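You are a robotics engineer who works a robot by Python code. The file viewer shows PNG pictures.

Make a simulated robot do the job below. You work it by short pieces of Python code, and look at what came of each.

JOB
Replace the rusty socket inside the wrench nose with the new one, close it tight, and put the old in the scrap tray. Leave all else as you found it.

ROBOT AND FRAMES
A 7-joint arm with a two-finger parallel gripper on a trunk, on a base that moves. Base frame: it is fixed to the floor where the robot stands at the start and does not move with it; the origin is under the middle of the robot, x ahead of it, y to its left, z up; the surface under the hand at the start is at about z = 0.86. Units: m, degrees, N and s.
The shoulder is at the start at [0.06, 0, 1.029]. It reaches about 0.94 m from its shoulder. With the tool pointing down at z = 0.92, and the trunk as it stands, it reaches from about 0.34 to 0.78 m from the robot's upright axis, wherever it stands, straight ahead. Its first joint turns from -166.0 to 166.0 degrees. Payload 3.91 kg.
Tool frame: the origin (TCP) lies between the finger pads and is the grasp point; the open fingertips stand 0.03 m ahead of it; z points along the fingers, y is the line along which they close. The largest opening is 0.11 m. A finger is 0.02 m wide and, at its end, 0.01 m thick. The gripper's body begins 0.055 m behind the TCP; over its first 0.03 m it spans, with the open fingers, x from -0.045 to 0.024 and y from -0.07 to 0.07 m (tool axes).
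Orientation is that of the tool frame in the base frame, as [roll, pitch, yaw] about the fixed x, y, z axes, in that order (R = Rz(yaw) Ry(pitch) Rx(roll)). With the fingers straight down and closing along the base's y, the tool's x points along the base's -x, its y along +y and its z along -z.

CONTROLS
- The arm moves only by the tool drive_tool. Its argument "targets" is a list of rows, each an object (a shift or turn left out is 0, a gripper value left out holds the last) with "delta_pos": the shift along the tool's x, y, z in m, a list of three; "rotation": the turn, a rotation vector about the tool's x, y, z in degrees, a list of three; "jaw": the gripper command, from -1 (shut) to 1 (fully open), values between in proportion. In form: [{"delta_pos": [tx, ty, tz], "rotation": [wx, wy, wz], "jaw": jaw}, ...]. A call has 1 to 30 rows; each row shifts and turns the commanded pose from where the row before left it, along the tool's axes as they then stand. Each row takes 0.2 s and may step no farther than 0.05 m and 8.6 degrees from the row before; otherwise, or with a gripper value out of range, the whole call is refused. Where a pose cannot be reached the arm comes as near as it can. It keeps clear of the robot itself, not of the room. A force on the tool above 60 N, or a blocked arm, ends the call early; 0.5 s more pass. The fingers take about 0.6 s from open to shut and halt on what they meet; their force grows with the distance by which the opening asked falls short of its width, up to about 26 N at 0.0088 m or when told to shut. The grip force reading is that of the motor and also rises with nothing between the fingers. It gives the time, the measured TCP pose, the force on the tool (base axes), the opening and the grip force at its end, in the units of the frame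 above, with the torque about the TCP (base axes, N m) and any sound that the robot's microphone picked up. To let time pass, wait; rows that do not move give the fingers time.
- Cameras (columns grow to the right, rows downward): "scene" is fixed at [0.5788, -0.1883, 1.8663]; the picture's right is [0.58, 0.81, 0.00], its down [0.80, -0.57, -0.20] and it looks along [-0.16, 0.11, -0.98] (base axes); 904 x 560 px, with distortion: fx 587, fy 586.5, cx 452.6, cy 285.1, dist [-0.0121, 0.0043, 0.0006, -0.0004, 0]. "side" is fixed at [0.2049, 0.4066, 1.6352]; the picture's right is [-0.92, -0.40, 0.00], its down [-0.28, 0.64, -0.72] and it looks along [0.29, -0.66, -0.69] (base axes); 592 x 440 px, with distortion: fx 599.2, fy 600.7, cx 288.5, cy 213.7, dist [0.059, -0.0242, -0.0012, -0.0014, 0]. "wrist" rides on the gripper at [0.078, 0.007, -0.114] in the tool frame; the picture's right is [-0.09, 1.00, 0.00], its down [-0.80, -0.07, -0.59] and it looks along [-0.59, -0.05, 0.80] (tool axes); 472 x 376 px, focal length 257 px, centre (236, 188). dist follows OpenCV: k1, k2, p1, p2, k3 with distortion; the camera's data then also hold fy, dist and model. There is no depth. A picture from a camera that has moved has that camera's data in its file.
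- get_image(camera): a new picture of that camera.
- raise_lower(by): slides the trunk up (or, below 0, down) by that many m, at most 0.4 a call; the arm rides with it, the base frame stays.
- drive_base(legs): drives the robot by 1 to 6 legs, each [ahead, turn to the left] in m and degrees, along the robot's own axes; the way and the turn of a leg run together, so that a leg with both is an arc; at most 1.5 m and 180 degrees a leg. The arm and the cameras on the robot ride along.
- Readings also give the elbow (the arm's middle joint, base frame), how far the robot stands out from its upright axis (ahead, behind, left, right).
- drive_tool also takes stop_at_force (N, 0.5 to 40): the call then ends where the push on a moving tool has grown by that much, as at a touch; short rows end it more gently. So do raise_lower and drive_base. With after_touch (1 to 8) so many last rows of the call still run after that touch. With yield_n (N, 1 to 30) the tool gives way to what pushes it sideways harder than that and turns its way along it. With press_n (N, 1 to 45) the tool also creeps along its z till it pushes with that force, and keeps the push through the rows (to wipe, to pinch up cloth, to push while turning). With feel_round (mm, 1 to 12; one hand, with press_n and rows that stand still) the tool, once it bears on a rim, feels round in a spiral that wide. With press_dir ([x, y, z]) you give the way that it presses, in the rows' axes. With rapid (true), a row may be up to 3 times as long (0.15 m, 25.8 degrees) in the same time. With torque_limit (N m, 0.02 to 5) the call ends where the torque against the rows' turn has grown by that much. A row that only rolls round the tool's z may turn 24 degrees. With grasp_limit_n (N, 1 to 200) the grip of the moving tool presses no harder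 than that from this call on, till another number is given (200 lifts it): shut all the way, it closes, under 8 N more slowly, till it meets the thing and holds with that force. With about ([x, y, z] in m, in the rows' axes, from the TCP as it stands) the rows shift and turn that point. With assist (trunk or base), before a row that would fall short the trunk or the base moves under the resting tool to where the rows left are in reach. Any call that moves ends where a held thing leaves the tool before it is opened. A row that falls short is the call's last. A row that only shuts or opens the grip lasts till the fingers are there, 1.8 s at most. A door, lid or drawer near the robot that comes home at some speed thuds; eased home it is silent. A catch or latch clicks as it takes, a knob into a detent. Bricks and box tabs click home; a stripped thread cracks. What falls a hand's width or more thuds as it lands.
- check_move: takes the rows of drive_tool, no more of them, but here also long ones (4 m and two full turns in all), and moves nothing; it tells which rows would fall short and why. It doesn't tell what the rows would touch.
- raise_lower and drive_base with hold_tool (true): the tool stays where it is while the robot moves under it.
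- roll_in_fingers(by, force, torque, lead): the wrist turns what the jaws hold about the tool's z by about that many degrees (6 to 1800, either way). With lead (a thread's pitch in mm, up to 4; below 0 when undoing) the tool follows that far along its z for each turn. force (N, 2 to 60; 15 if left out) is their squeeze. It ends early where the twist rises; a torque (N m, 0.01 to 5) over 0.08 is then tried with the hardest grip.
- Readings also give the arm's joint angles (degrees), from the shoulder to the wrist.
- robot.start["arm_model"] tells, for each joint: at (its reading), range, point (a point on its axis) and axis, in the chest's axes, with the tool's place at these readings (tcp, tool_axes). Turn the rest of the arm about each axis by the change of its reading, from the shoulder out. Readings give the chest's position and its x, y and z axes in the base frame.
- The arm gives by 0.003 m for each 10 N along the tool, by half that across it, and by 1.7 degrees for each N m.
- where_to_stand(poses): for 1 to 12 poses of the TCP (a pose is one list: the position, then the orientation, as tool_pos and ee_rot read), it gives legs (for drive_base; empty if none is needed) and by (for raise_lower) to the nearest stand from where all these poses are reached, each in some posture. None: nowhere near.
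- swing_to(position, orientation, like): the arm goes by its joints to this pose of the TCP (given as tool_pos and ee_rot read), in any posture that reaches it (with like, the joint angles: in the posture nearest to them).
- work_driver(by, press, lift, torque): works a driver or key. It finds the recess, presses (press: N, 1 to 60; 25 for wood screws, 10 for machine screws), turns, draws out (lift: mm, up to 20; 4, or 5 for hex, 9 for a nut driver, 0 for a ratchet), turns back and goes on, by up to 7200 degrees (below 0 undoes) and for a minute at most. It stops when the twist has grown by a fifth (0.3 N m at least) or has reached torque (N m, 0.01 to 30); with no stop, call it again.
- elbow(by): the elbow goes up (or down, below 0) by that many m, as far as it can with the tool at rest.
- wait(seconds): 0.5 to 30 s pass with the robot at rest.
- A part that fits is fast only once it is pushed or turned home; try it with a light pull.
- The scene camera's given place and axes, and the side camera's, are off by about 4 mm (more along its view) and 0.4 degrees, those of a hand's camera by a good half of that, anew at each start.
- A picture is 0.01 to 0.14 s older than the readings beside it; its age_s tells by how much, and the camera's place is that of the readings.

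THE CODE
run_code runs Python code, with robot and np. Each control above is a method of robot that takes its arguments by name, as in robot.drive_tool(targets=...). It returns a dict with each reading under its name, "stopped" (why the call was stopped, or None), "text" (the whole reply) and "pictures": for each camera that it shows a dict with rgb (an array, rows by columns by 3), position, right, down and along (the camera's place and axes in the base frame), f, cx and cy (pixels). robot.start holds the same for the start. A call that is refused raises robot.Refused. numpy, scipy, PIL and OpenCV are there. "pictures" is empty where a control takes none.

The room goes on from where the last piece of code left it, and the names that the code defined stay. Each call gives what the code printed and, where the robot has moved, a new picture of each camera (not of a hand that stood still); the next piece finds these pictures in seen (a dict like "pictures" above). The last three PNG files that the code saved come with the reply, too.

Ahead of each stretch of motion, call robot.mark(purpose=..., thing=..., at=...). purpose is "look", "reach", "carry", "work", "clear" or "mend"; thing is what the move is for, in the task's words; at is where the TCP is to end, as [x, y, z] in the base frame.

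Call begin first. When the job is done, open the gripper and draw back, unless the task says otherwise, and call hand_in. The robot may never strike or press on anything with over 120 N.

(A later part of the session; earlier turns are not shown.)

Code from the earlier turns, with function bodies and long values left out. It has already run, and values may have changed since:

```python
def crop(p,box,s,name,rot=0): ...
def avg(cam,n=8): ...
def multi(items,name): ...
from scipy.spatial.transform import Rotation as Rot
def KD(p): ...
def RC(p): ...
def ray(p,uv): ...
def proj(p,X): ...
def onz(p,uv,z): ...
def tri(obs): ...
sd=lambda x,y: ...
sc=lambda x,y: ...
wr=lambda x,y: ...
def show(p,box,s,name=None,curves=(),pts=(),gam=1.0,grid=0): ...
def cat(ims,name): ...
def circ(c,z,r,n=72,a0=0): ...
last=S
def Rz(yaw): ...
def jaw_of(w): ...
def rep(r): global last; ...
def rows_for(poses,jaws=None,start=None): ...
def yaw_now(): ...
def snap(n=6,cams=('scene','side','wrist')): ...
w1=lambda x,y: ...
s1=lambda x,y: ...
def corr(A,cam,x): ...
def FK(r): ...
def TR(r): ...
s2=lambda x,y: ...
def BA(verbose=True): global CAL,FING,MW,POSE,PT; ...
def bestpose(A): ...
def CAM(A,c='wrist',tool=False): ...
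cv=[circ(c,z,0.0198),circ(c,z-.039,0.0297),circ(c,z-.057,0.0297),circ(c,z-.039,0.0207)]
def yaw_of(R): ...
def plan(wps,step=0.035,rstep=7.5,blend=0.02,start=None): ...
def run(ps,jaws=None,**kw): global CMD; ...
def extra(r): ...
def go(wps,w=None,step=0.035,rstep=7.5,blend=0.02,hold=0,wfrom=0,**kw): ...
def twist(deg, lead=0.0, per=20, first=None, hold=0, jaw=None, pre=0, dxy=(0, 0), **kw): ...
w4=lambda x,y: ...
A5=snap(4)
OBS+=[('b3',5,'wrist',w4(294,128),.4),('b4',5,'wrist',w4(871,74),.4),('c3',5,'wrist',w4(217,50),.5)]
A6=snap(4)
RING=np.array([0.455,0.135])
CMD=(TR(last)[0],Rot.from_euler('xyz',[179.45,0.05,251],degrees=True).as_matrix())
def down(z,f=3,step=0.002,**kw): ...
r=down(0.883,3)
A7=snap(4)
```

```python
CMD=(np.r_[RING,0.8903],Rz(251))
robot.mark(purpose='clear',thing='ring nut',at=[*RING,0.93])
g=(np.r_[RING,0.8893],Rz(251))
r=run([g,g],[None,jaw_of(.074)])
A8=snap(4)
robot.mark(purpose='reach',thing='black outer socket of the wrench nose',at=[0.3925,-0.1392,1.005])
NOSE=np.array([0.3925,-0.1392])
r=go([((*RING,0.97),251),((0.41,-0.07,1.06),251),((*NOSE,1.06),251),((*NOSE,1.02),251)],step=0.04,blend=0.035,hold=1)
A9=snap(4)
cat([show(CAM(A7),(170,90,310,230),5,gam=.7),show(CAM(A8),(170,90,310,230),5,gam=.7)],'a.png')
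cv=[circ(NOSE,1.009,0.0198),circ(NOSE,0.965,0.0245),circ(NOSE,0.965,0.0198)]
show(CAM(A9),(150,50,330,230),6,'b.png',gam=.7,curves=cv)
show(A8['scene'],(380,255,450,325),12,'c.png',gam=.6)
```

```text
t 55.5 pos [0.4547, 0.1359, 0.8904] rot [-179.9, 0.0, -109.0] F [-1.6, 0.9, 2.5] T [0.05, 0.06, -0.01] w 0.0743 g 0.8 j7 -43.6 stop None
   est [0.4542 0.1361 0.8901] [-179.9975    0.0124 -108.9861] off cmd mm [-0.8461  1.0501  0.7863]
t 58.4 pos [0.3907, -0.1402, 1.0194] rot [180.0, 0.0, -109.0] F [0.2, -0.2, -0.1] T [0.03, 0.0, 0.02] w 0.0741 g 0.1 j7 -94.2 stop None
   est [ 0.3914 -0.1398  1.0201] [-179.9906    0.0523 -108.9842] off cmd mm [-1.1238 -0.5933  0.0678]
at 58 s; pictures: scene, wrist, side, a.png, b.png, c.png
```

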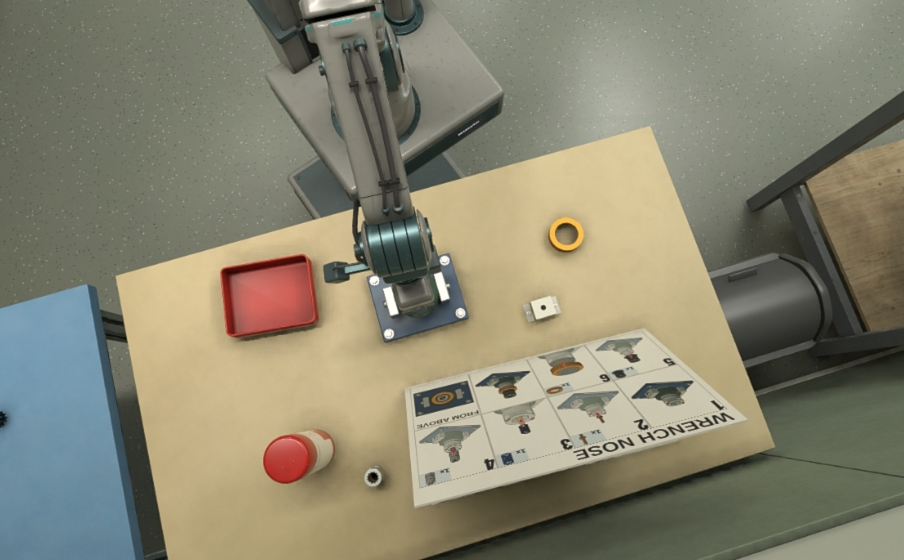

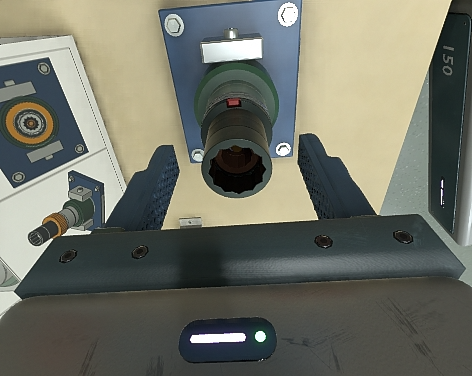

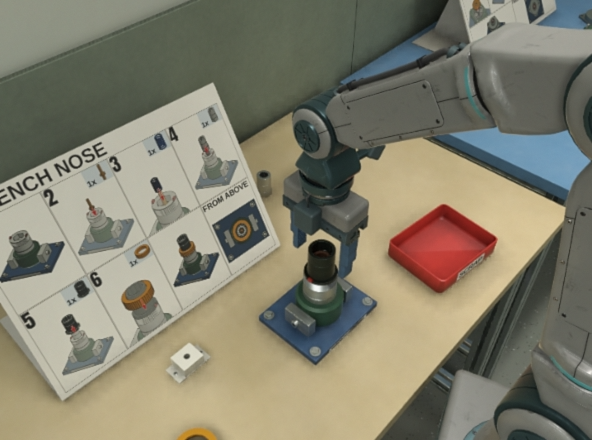

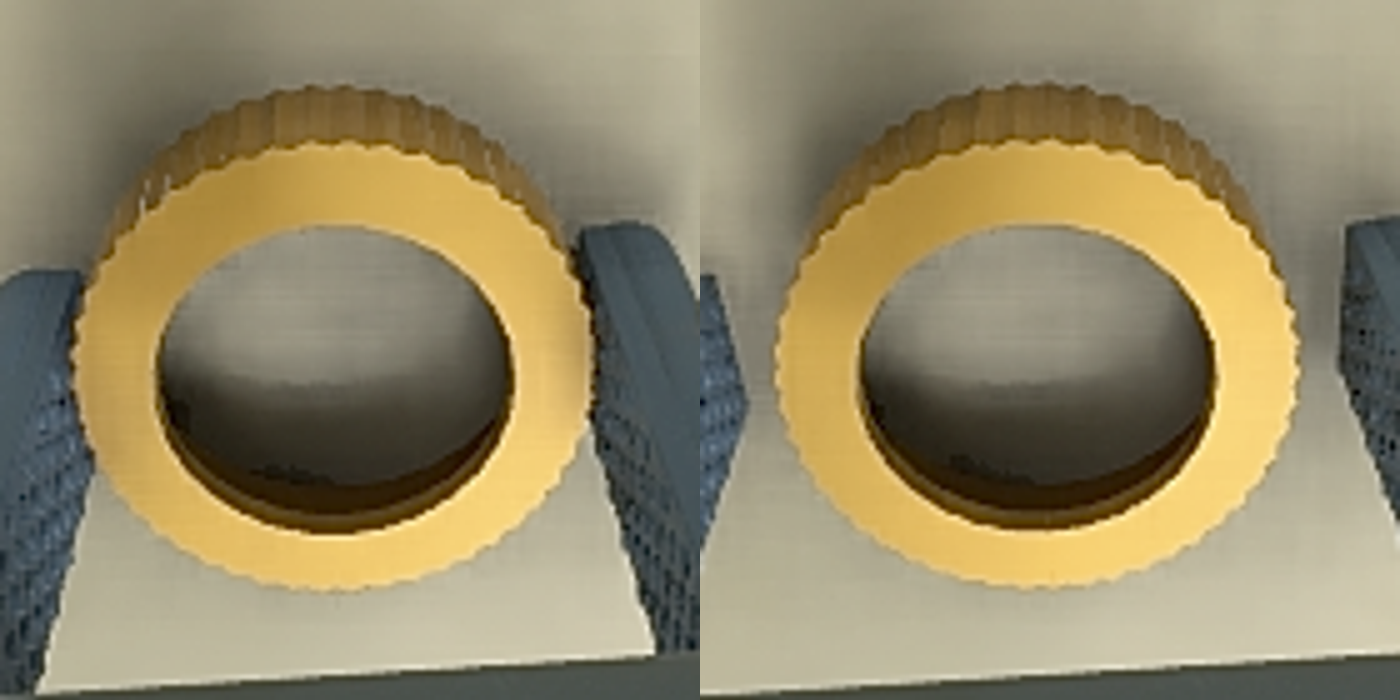

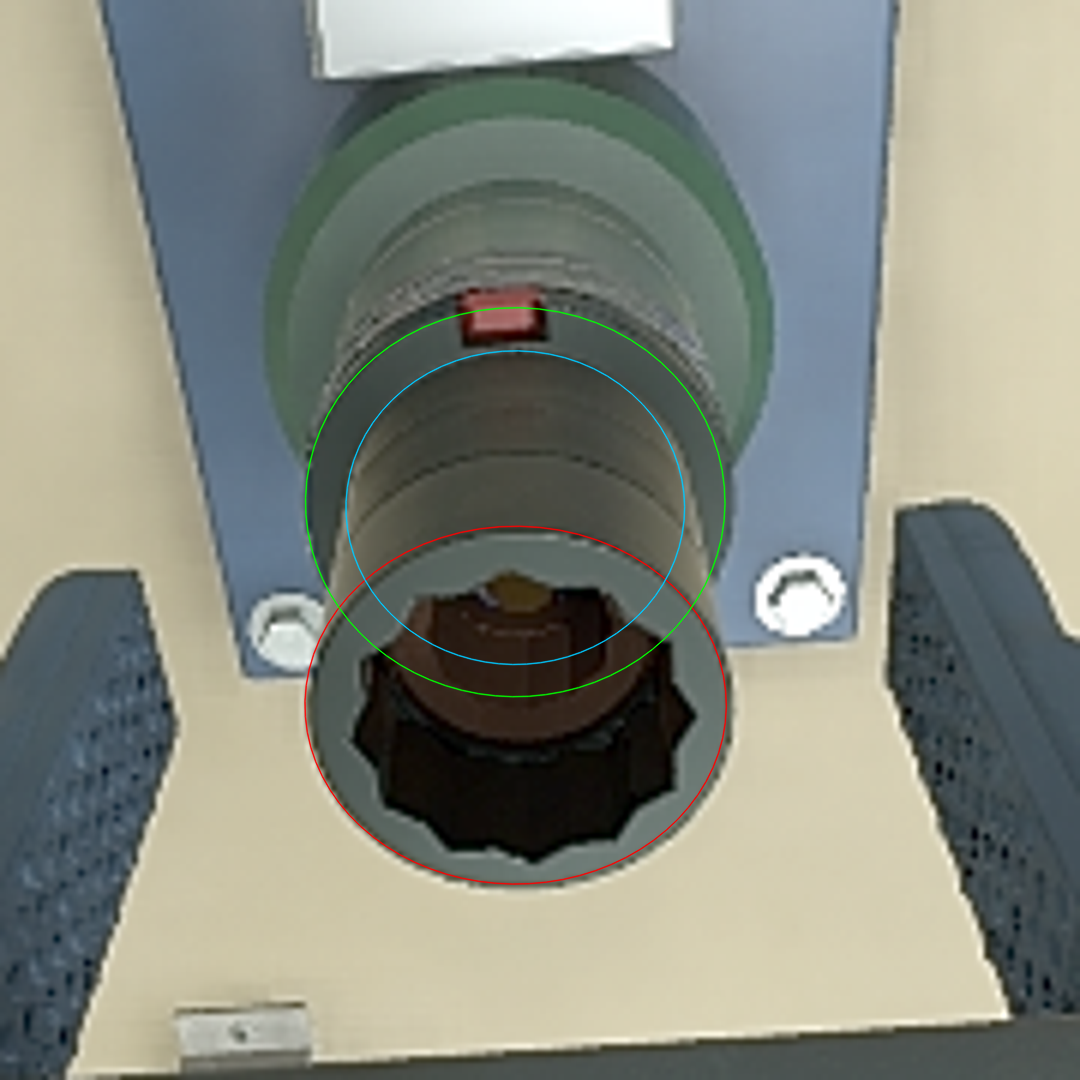

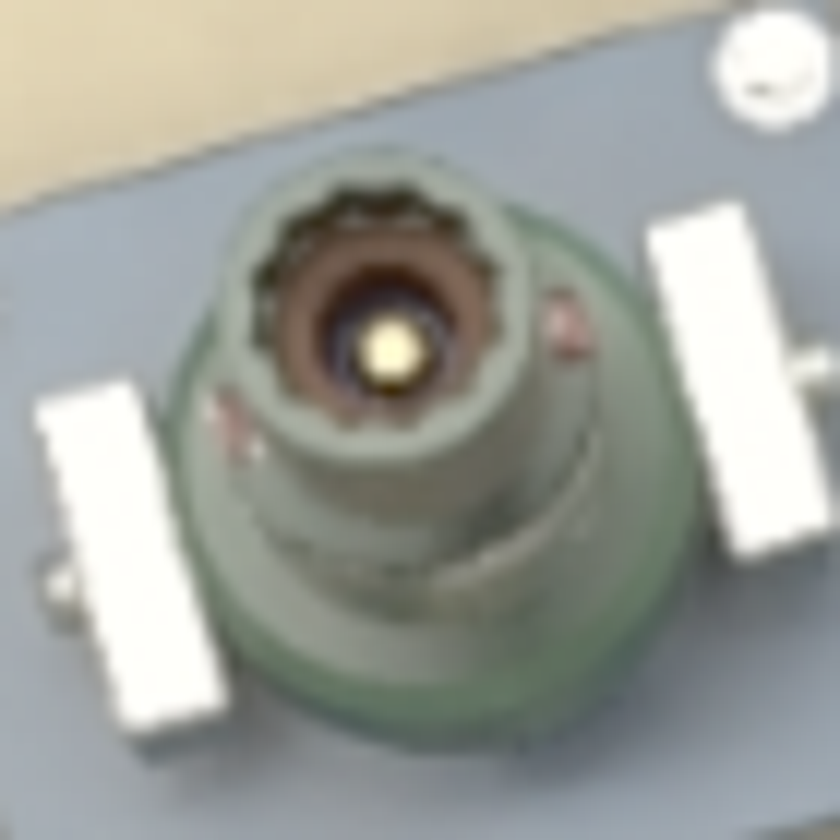

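```python
w9=lambda x,y:(150+x/6-.5,50+y/6-.5)
OBS+=[('b2',9,'wrist',w9(288,637),.4),('b1',9,'wrist',w9(803,602),.4),('c2',9,'wrist',w9(243,679),.4),('c1',9,'wrist',w9(859,640),.4),('top',9,'wrist',w9(521,698),.6)]
BA()
```

```text
rms 0.5208166968772069 mount [ 0.0761  0.006  -0.1122] [ 0.0781  0.0058 -0.1138]
wrist [0.4369 0.6613 2.42  ] [-0.0472 -0.1197 -0.0295]
side [0.8803 0.0652 1.2426] [0.0049 0.0357 0.0108]
scene [-2.4465  0.9132  2.3748] [-0.0466  0.273  -0.2465]
finger [0.0268 0.0093] [0.0025 0.0001]
pose 0 [ 0.3653 -0.1903  1.1331] [179.9893   0.0301 179.9987]
pose 1 [ 0.393  -0.1383  1.0608] [179.826   -0.181  160.9308]
pose 2 [ 0.3936 -0.1396  0.9817] [-179.5919    0.158   161.0088]
pose 4 [ 0.3924 -0.1388  0.9818] [ 179.8978   -0.0061 -108.7098]
pose 5 [ 0.3924 -0.1397  0.9929] [ 179.4405    0.0535 -108.9272]
pose 9 [ 0.392  -0.1396  1.0201] [ 179.9897    0.0594 -108.93  ]
b1 [ 0.3682 -0.0641  0.8768] [0.0004 0.0005 0.0029]
b2 [ 0.4584 -0.0959  0.8767] [0.0006 0.0005 0.0029]
b3 [ 0.4167 -0.2142  0.8767] [0.0005 0.0004 0.0029]
b4 [ 0.3264 -0.1824  0.8769] [0.0004 0.0004 0.0029]
blk [0.5341 0.0221 0.8825] [0.0011 0.001  0.0031]
c1 [ 0.361  -0.0494  0.8725] [0.0005 0.0007 0.003 ]
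c2 [ 0.4729 -0.0889  0.8723] [0.0007 0.0006 0.003 ]
c3 [ 0.4235 -0.2286  0.8724] [0.0005 0.0005 0.003 ]
c4 [ 0.3125 -0.1894  0.8724] [0.0005 0.0005 0.003 ]
new [ 0.5929 -0.3625  0.9063] [0.0014 0.0013 0.0035]
pin [ 0.3924 -0.1395  0.9837] [0.0004 0.0003 0.0027]
top [ 0.3924 -0.1394  1.0089] [0.0004 0.0003 0.0026]
bad ('top', 9, 'wrist', (236.33333333333331, 165.83333333333331), 0.6) [-0.4114  2.857 ]
at 58 s; pictures: none, as the robot has not moved
```

```python
OBS=[o for o in OBS if not (o[0]=='top' and o[2]=='wrist' and o[1]>0)]
CMD=(CMD[0]+np.array([-0.0006,-0.0002,0]),CMD[1])
NOSE=np.array([0.3924,-0.1392])
ps=plan([((*NOSE,1.003),251)],step=0.012)
r=run(ps+[ps[-1]]*4,[jaw_of(.052)]*len(ps)+[-1,None,None,None])
A10=snap(6)
show(CAM(A10),(150,50,330,230),6,'b.png',gam=.7)
```

```text
t 60.6 pos [0.3925, -0.1387, 1.0039] rot [-179.8, 0.0, -108.8] F [0.0, -0.6, 0.4] T [-0.02, 0.04, 0.0] w 0.0398 g 26.1 j7 -93.9 stop None
   >> mean force: [-0.07, 0.02, 0.28]
   est [ 0.3925 -0.1383  1.0035] [-179.7989   -0.0211 -108.8566] off cmd mm [0.094  0.9195 0.4851]
at 61 s; pictures: scene, wrist, side, b.png
```

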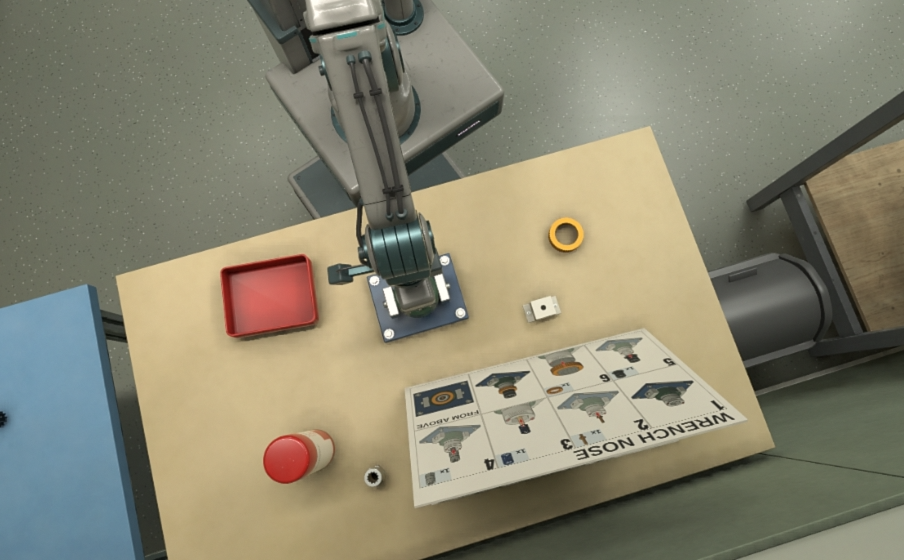

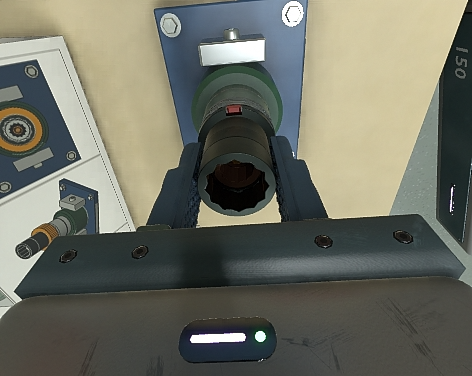

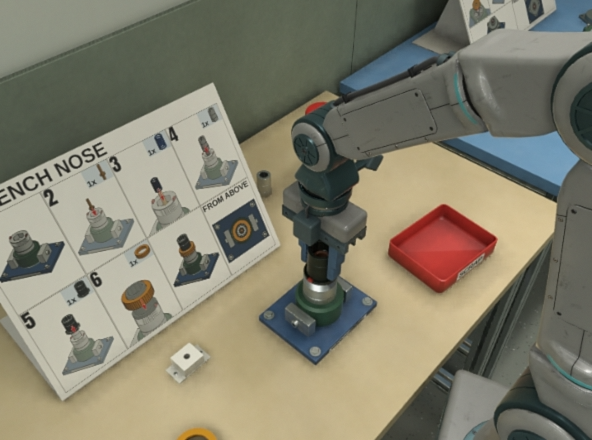

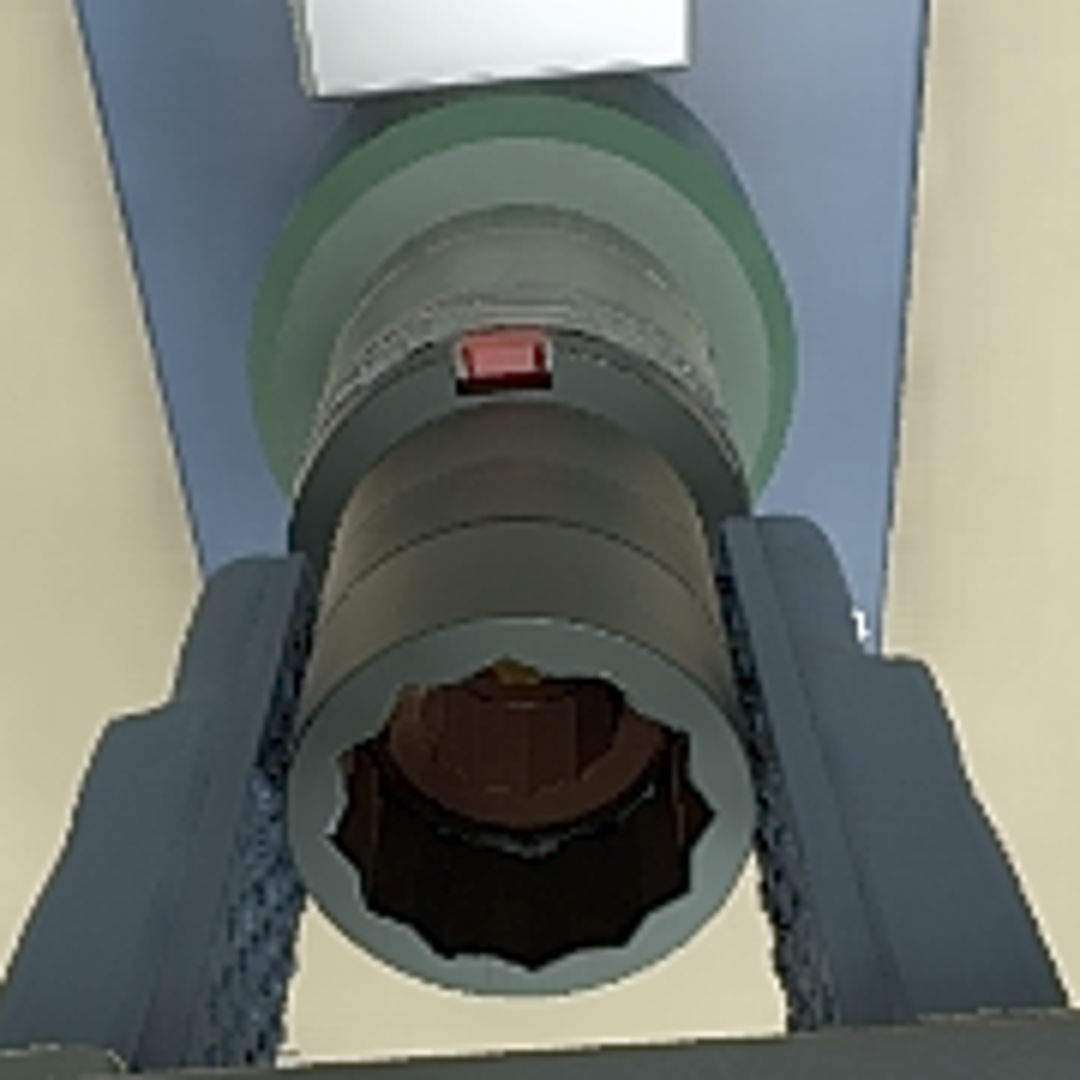

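```python
OUT=np.array([0.425,0.045])
robot.mark(purpose='carry',thing='black outer socket: set aside on the table',at=[*OUT,0.906])
zs=1.003+np.cumsum([.002,.004,.007,.01,.012,.012,.01,.005])
r=run([(np.r_[NOSE,z],Rz(251)) for z in zs])
A11=snap(6)
show(CAM(A11),(150,30,330,230),5,'a.png',gam=.7)
show(A11['side'],(270,190,380,330),8,'b.png',gam=.7)
```

```text
t 62.7 pos [0.3927, -0.1386, 1.0652] rot [-179.7, 0.0, -108.8] F [0.7, -0.3, -2.1] T [-0.01, -0.03, -0.02] w 0.0397 g 25.9 j7 -93.8 stop None
   est [ 0.3925 -0.1385  1.0651] [-179.756    -0.0001 -108.8458] off cmd mm [0.0646 0.7345 0.0625]
at 63 s; pictures: scene, wrist, side, a.png, b.png
```

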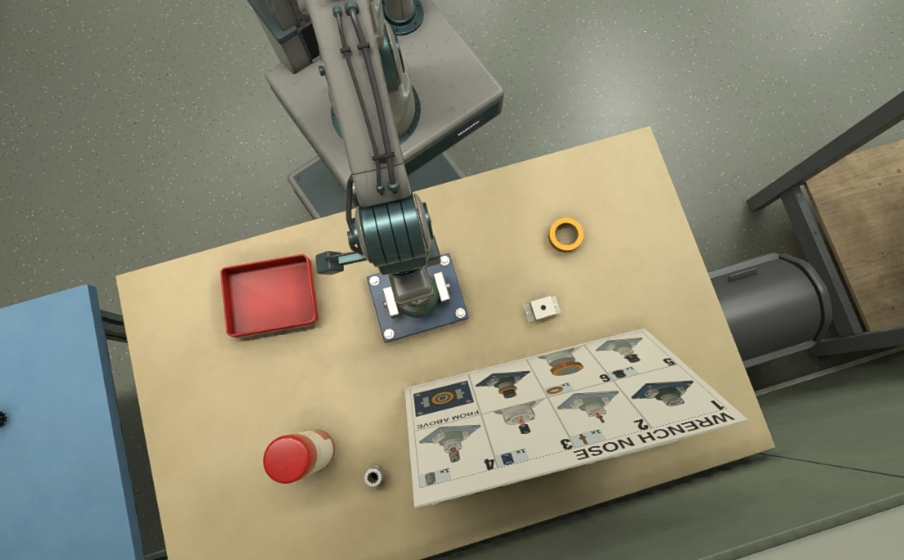

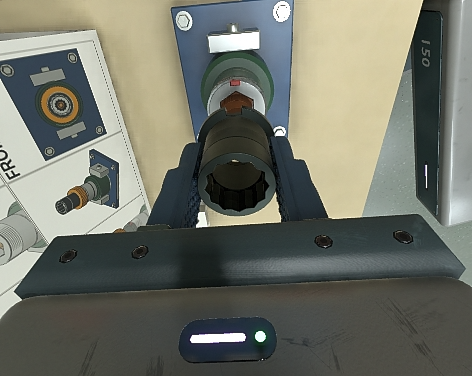

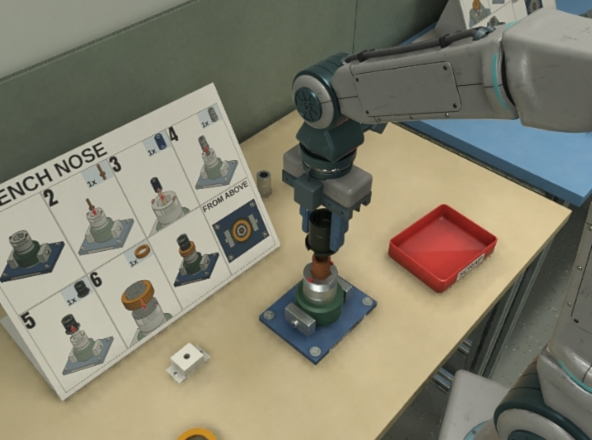

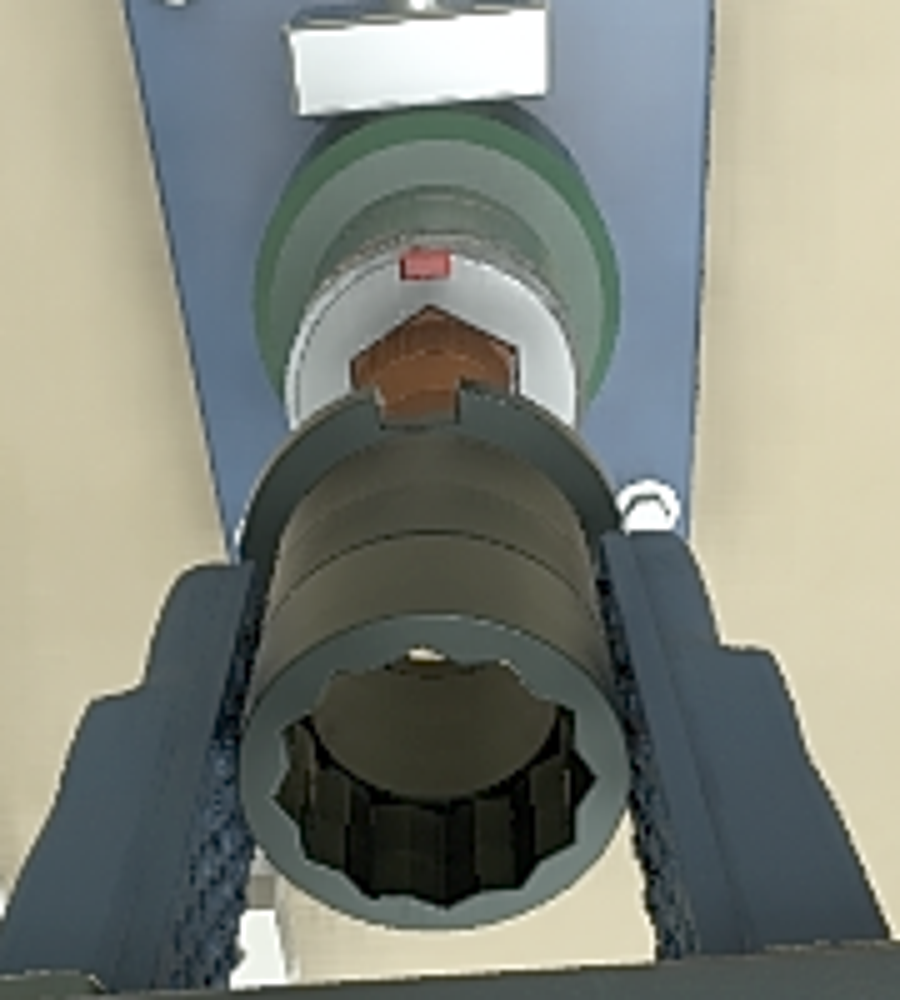

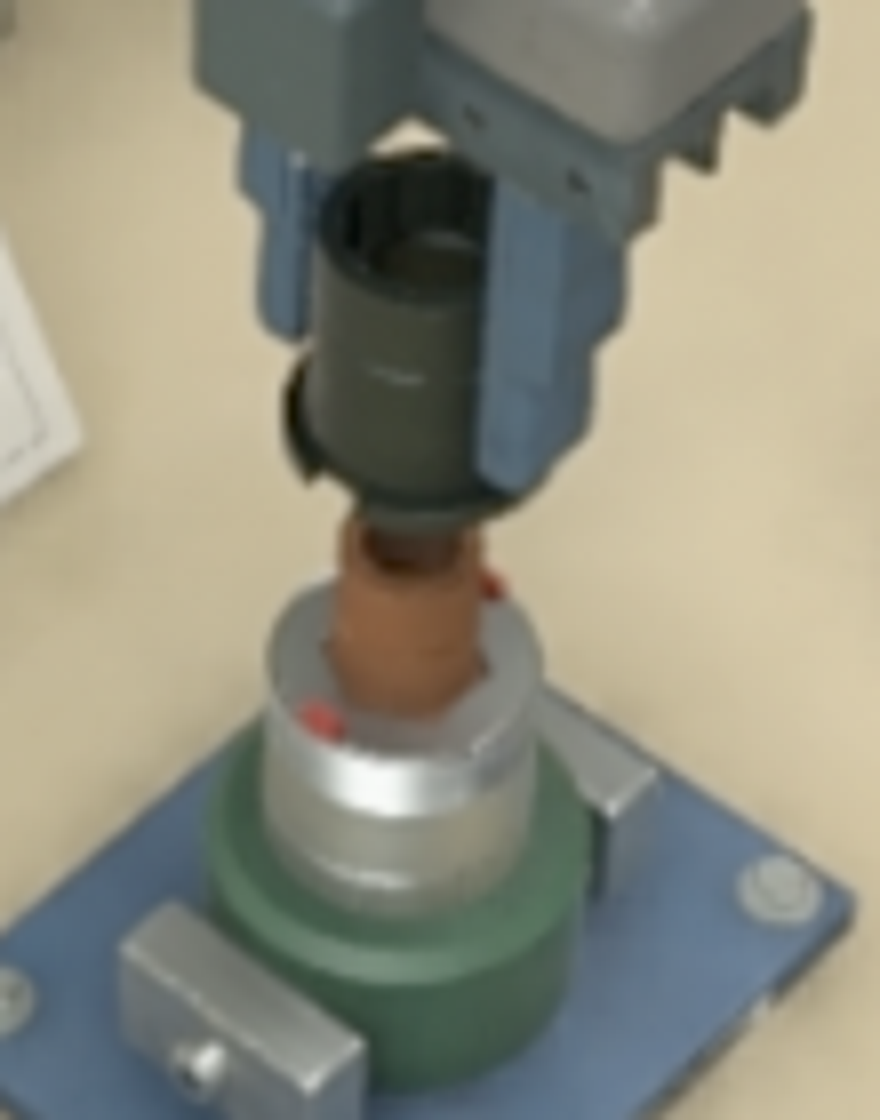

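```python
r=go([((0.405,-0.06,1.06),251),((*OUT,0.98),251),((*OUT,0.918),251)],step=0.04,blend=0.045)
r=down(0.900,3,step=0.0015)
A12=snap(6)
show(CAM(A12),(150,50,330,230),5,'a.png',gam=.7)
show(A12['scene'],(380,255,450,325),12,'c.png',gam=.7)
```

```text
t 64.9 pos [0.4252, 0.044, 0.9181] rot [-179.7, 0.0, -108.8] F [-0.3, 0.3, -2.1] T [-0.01, -0.02, -0.02] w 0.0397 g 26.3 j7 -59.0 stop None
   est [0.425  0.0448 0.918 ] [-179.6962    0.0005 -108.861 ] off cmd mm [ 0.0486 -0.1766  0.0151]
t 68.0 pos [0.4256, 0.0463, 0.9029] rot [-179.8, 0.0, -108.8] F [-0.5, 0.2, -3.1] T [0.02, 0.01, -0.05] w 0.0397 g 25.7 j7 -58.2 stop stopped in row 13: the force on the tool changed by as much as was asked; the commanded pose now lies on the row's line, as far along as the tool got
   >> stopped in row 13: the force on the tool changed by as much as was asked; the commanded pose now lies on the row's line, as far along as the tool got
   est [0.4255 0.0463 0.903 ] [-179.7746   -0.0141 -108.8562] off cmd mm [0. 0. 0.]
at 68 s; pictures: scene, wrist, side, a.png, c.png
```

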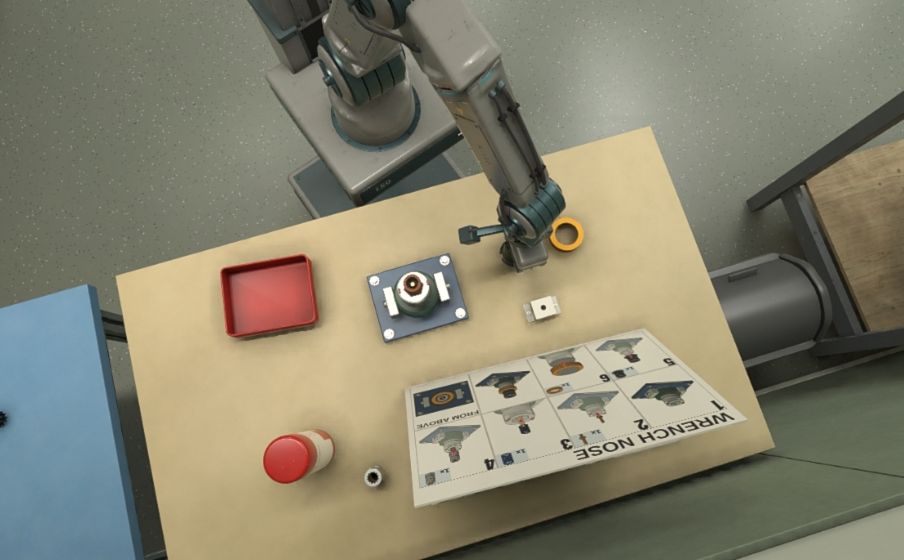

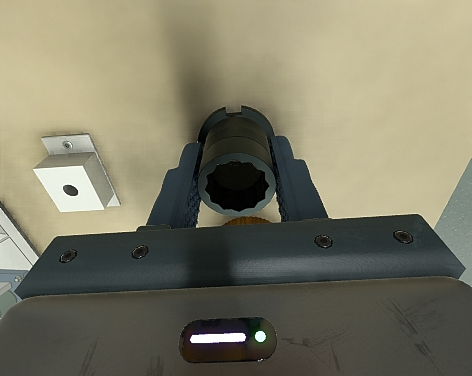

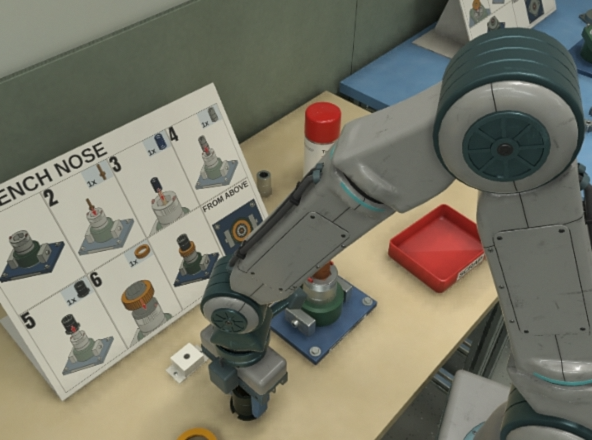

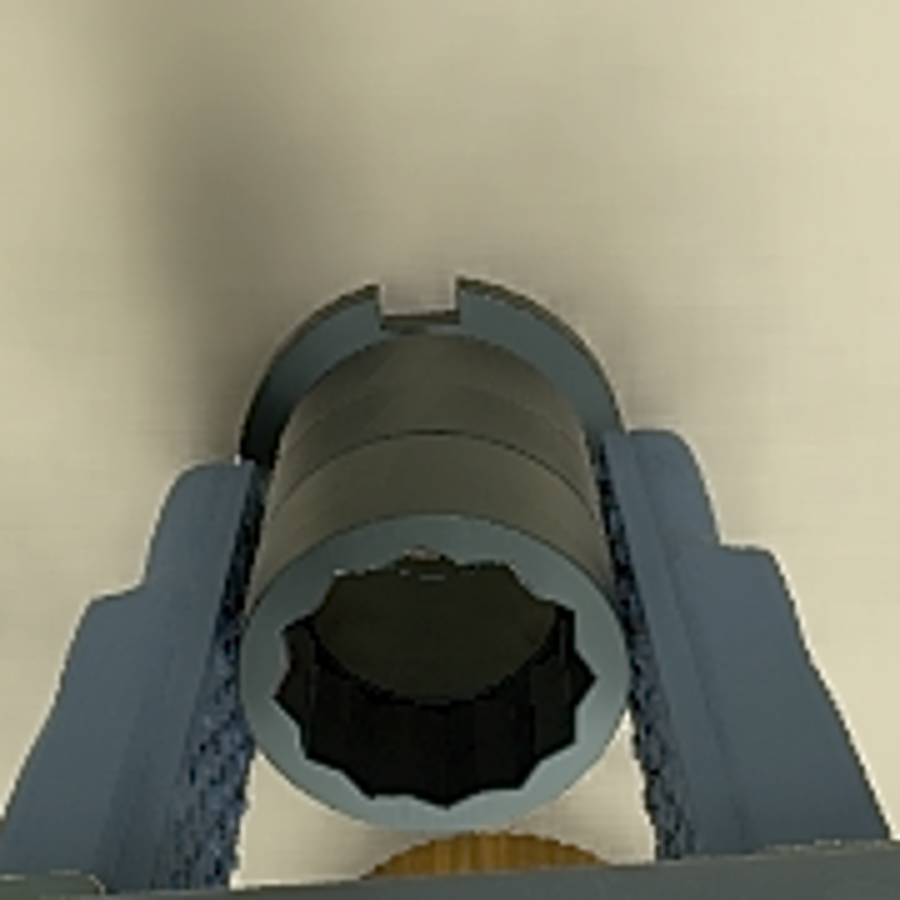

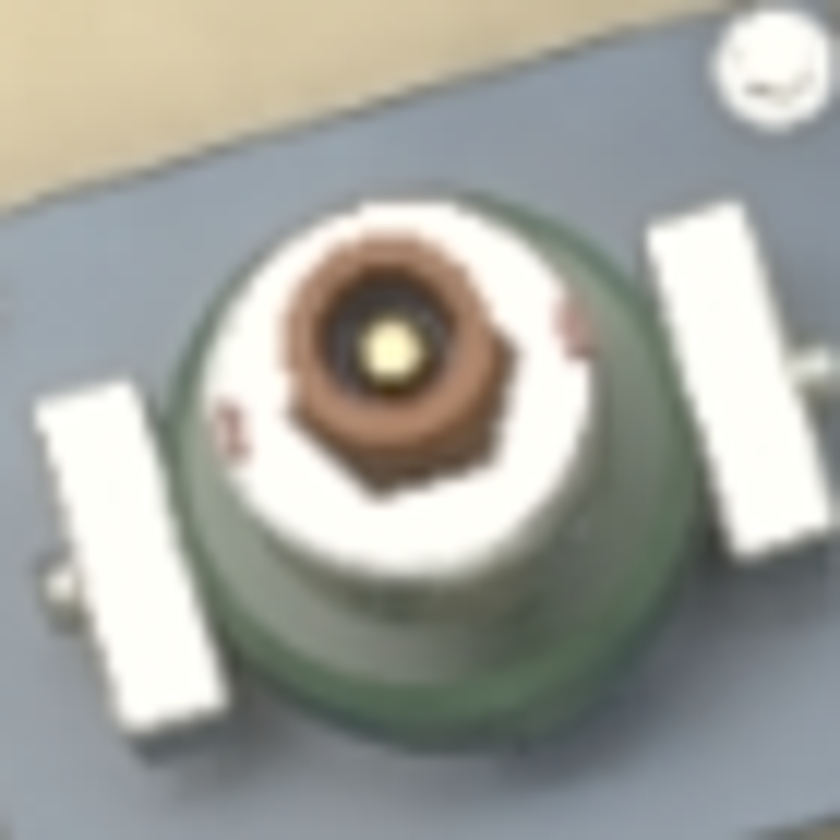

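```python
CMD=(np.r_[OUT,0.9028],Rz(251))
robot.mark(purpose='clear',thing='black outer socket',at=[*OUT,0.96])
g=(np.r_[OUT,0.9020],Rz(251))
r=run([g,g],[None,jaw_of(.058)])
A13=snap(4)
robot.mark(purpose='reach',thing='rusty socket',at=[*NOSE,0.999])
r=go([((*OUT,0.99),251),((0.405,-0.07,1.05),251),((*NOSE,1.05),251),((*NOSE,1.03),251)],step=0.04,blend=0.03,hold=1)
A14=snap(6)
cat([show(CAM(A12),(170,90,310,230),5,gam=.7),show(CAM(A13),(170,90,310,230),5,gam=.7)],'a.png')
cv=[circ(NOSE,0.995,0.0125),circ(NOSE,0.964,0.0245),circ(NOSE,0.964,0.0155,6,70.7)]
show(CAM(A14),(170,50,310,190),8,'b.png',gam=.7,curves=cv)
show(CAM(A14,'side'),(280,230,360,330),10,'c.png',gam=.7,curves=cv)
```

```text
t 68.7 pos [0.4257, 0.0456, 0.9019] rot [-179.7, 0.0, -108.8] F [0.4, 0.5, -0.1] T [-0.03, -0.01, -0.01] w 0.0578 g 0.1 j7 -58.1 stop None
   est [0.4256 0.0459 0.9019] [-179.7159   -0.0108 -108.864 ] off cmd mm [ 0.6075  0.9279 -0.0634]
t 71.2 pos [0.3905, -0.1389, 1.0308] rot [-179.8, 0.0, -108.8] F [-0.2, 0.3, -0.4] T [0.0, 0.0, 0.01] w 0.0578 g 0.0 j7 -93.9 stop None
   est [ 0.3909 -0.1383  1.0308] [-179.7937   -0.0067 -108.8239] off cmd mm [-1.5277  0.9257  0.8258]
at 71 s; pictures: scene, wrist, side, a.png, b.png, c.png
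```

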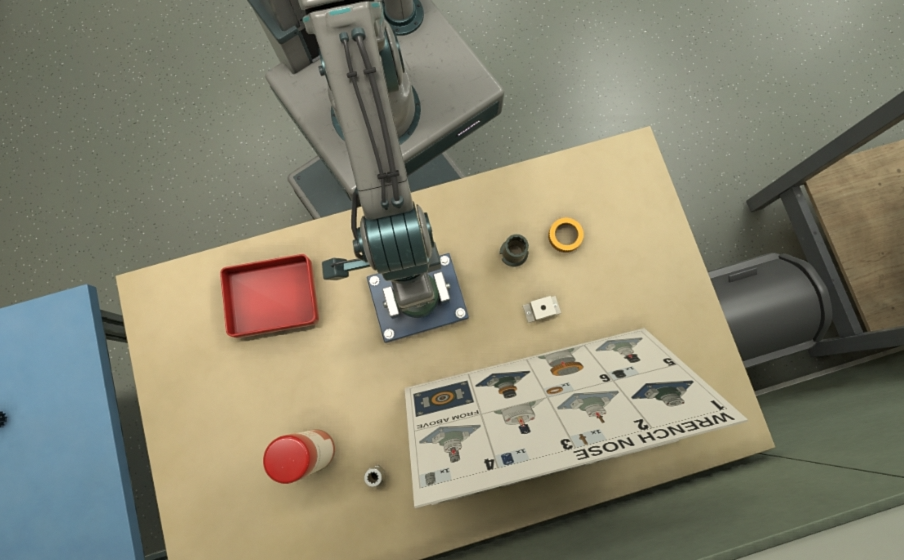

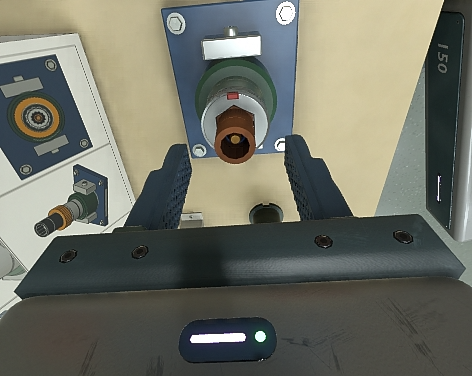

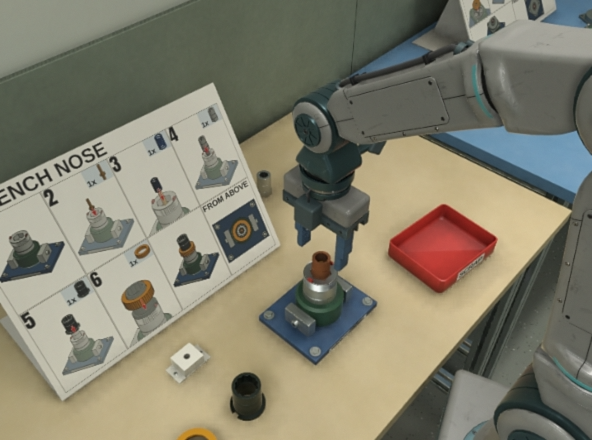

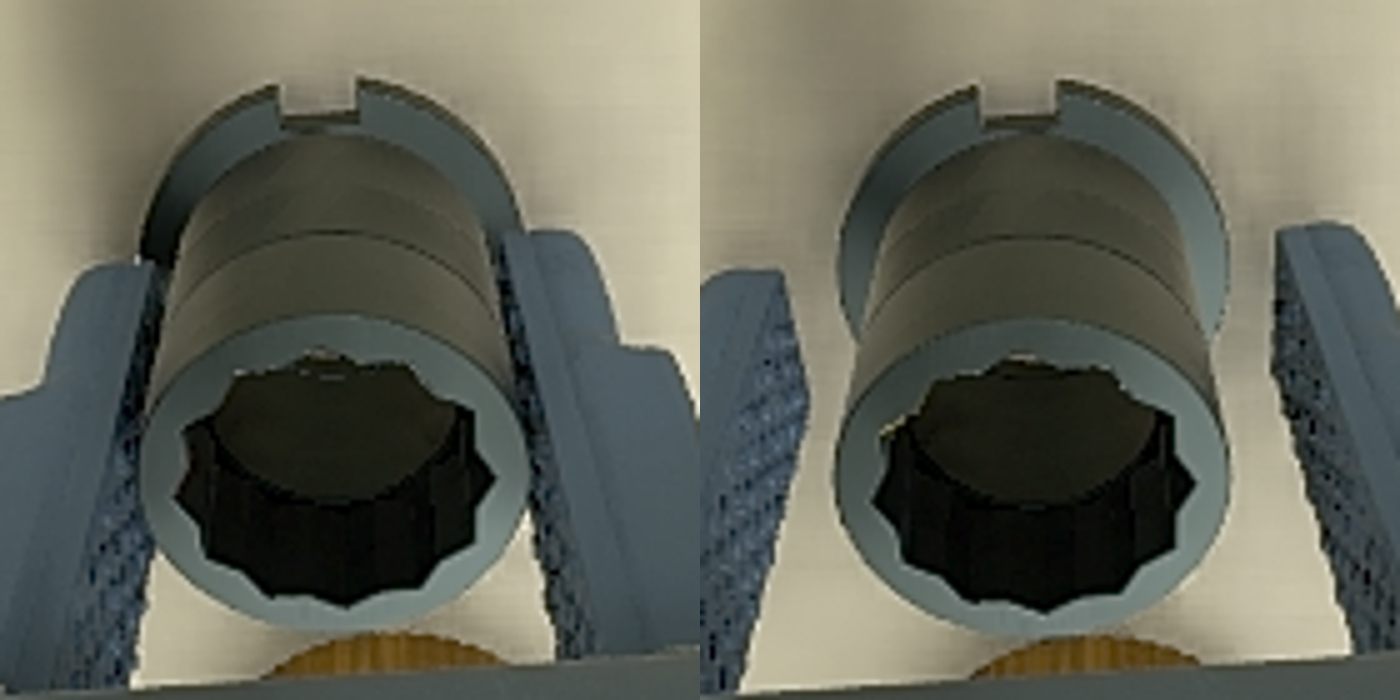

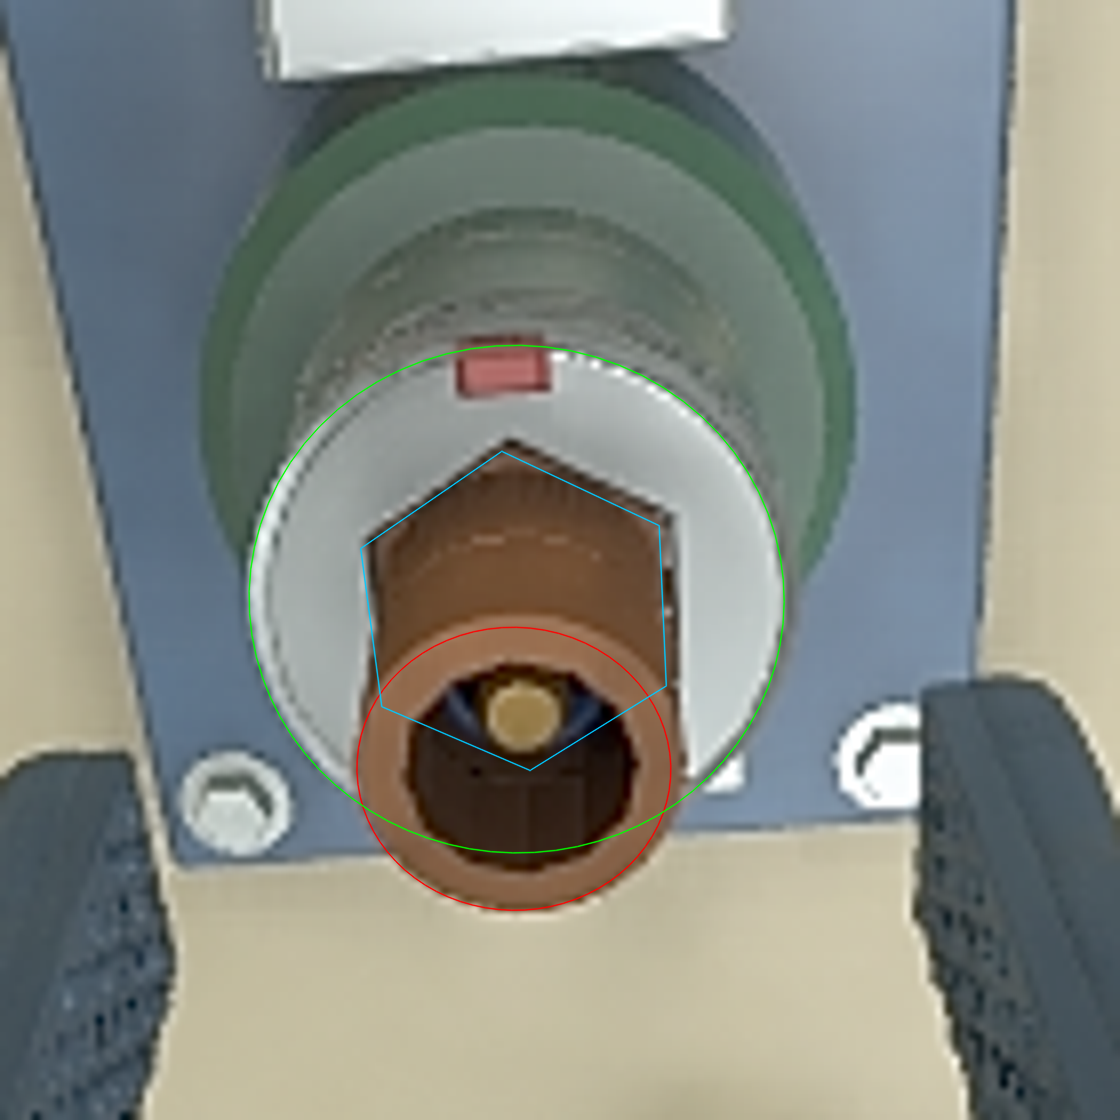

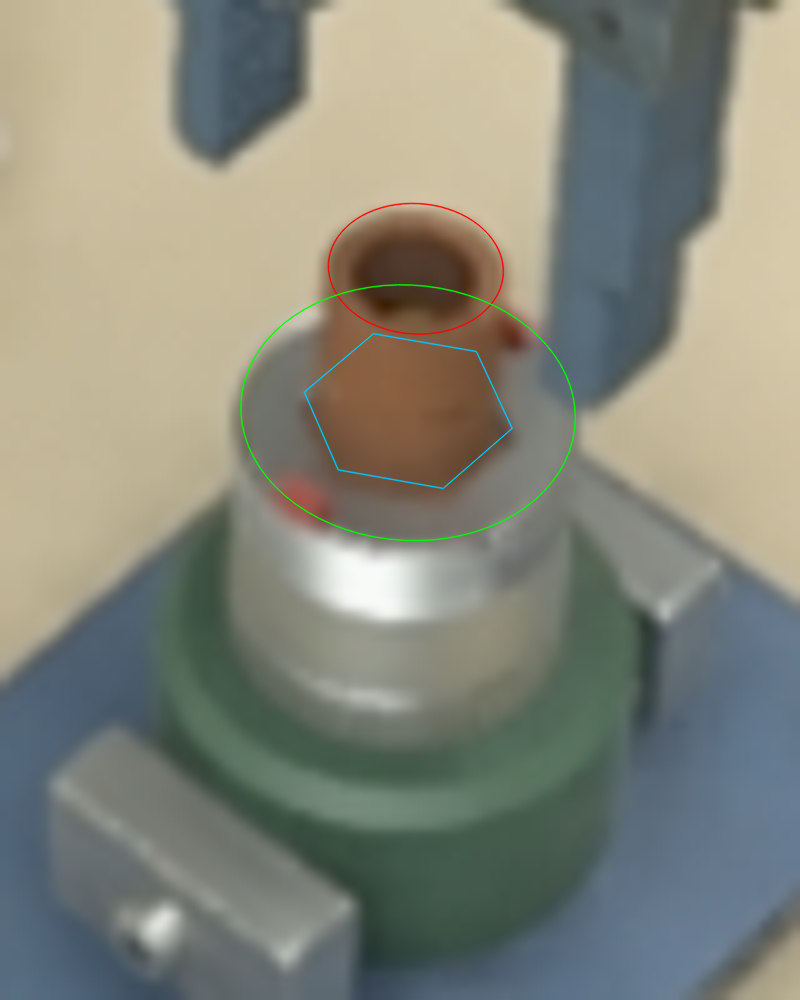

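```python
CMD=(CMD[0]+np.array([-0.0002,0.0007,0]),Rot.from_euler('xyz',[180.2,0,251.15],degrees=True).as_matrix())
ps=plan([((*NOSE,0.999),251)],step=0.015)
r=run(ps+[ps[-1]]*4,[jaw_of(.04)]*len(ps)+[-1,None,None,None])
A15=snap(6)
show(CAM(A15),(170,70,310,210),7,'a.png',gam=.7)
print(CAM(A15,'scene')['position'])
for uv in [(221,267),(311,255),(318,322),(228,337)]: print(onz(CAM(A15,'scene'),uv,0.893))
```

```text
t 73.5 pos [0.3925, -0.1389, 0.9991] rot [-179.8, 0.0, -108.8] F [0.6, -0.2, -0.4] T [0.04, -0.02, 0.01] w 0.0265 g 25.8 j7 -94.0 stop None
   >> mean force: [-0.18, 0.11, 0.26]
   est [ 0.3925 -0.1386  0.9996] [-179.7968    0.0016 -108.8889] off cmd mm [0.1339 0.5994 0.638 ]
[ 0.5777 -0.1905  1.8638]
[ 0.1587 -0.3817  0.893 ]
[ 0.2311 -0.2456  0.893 ]
[ 0.3349 -0.299   0.893 ]
[ 0.2681 -0.4345  0.893 ]
at 74 s; pictures: scene, wrist, side, a.png
```

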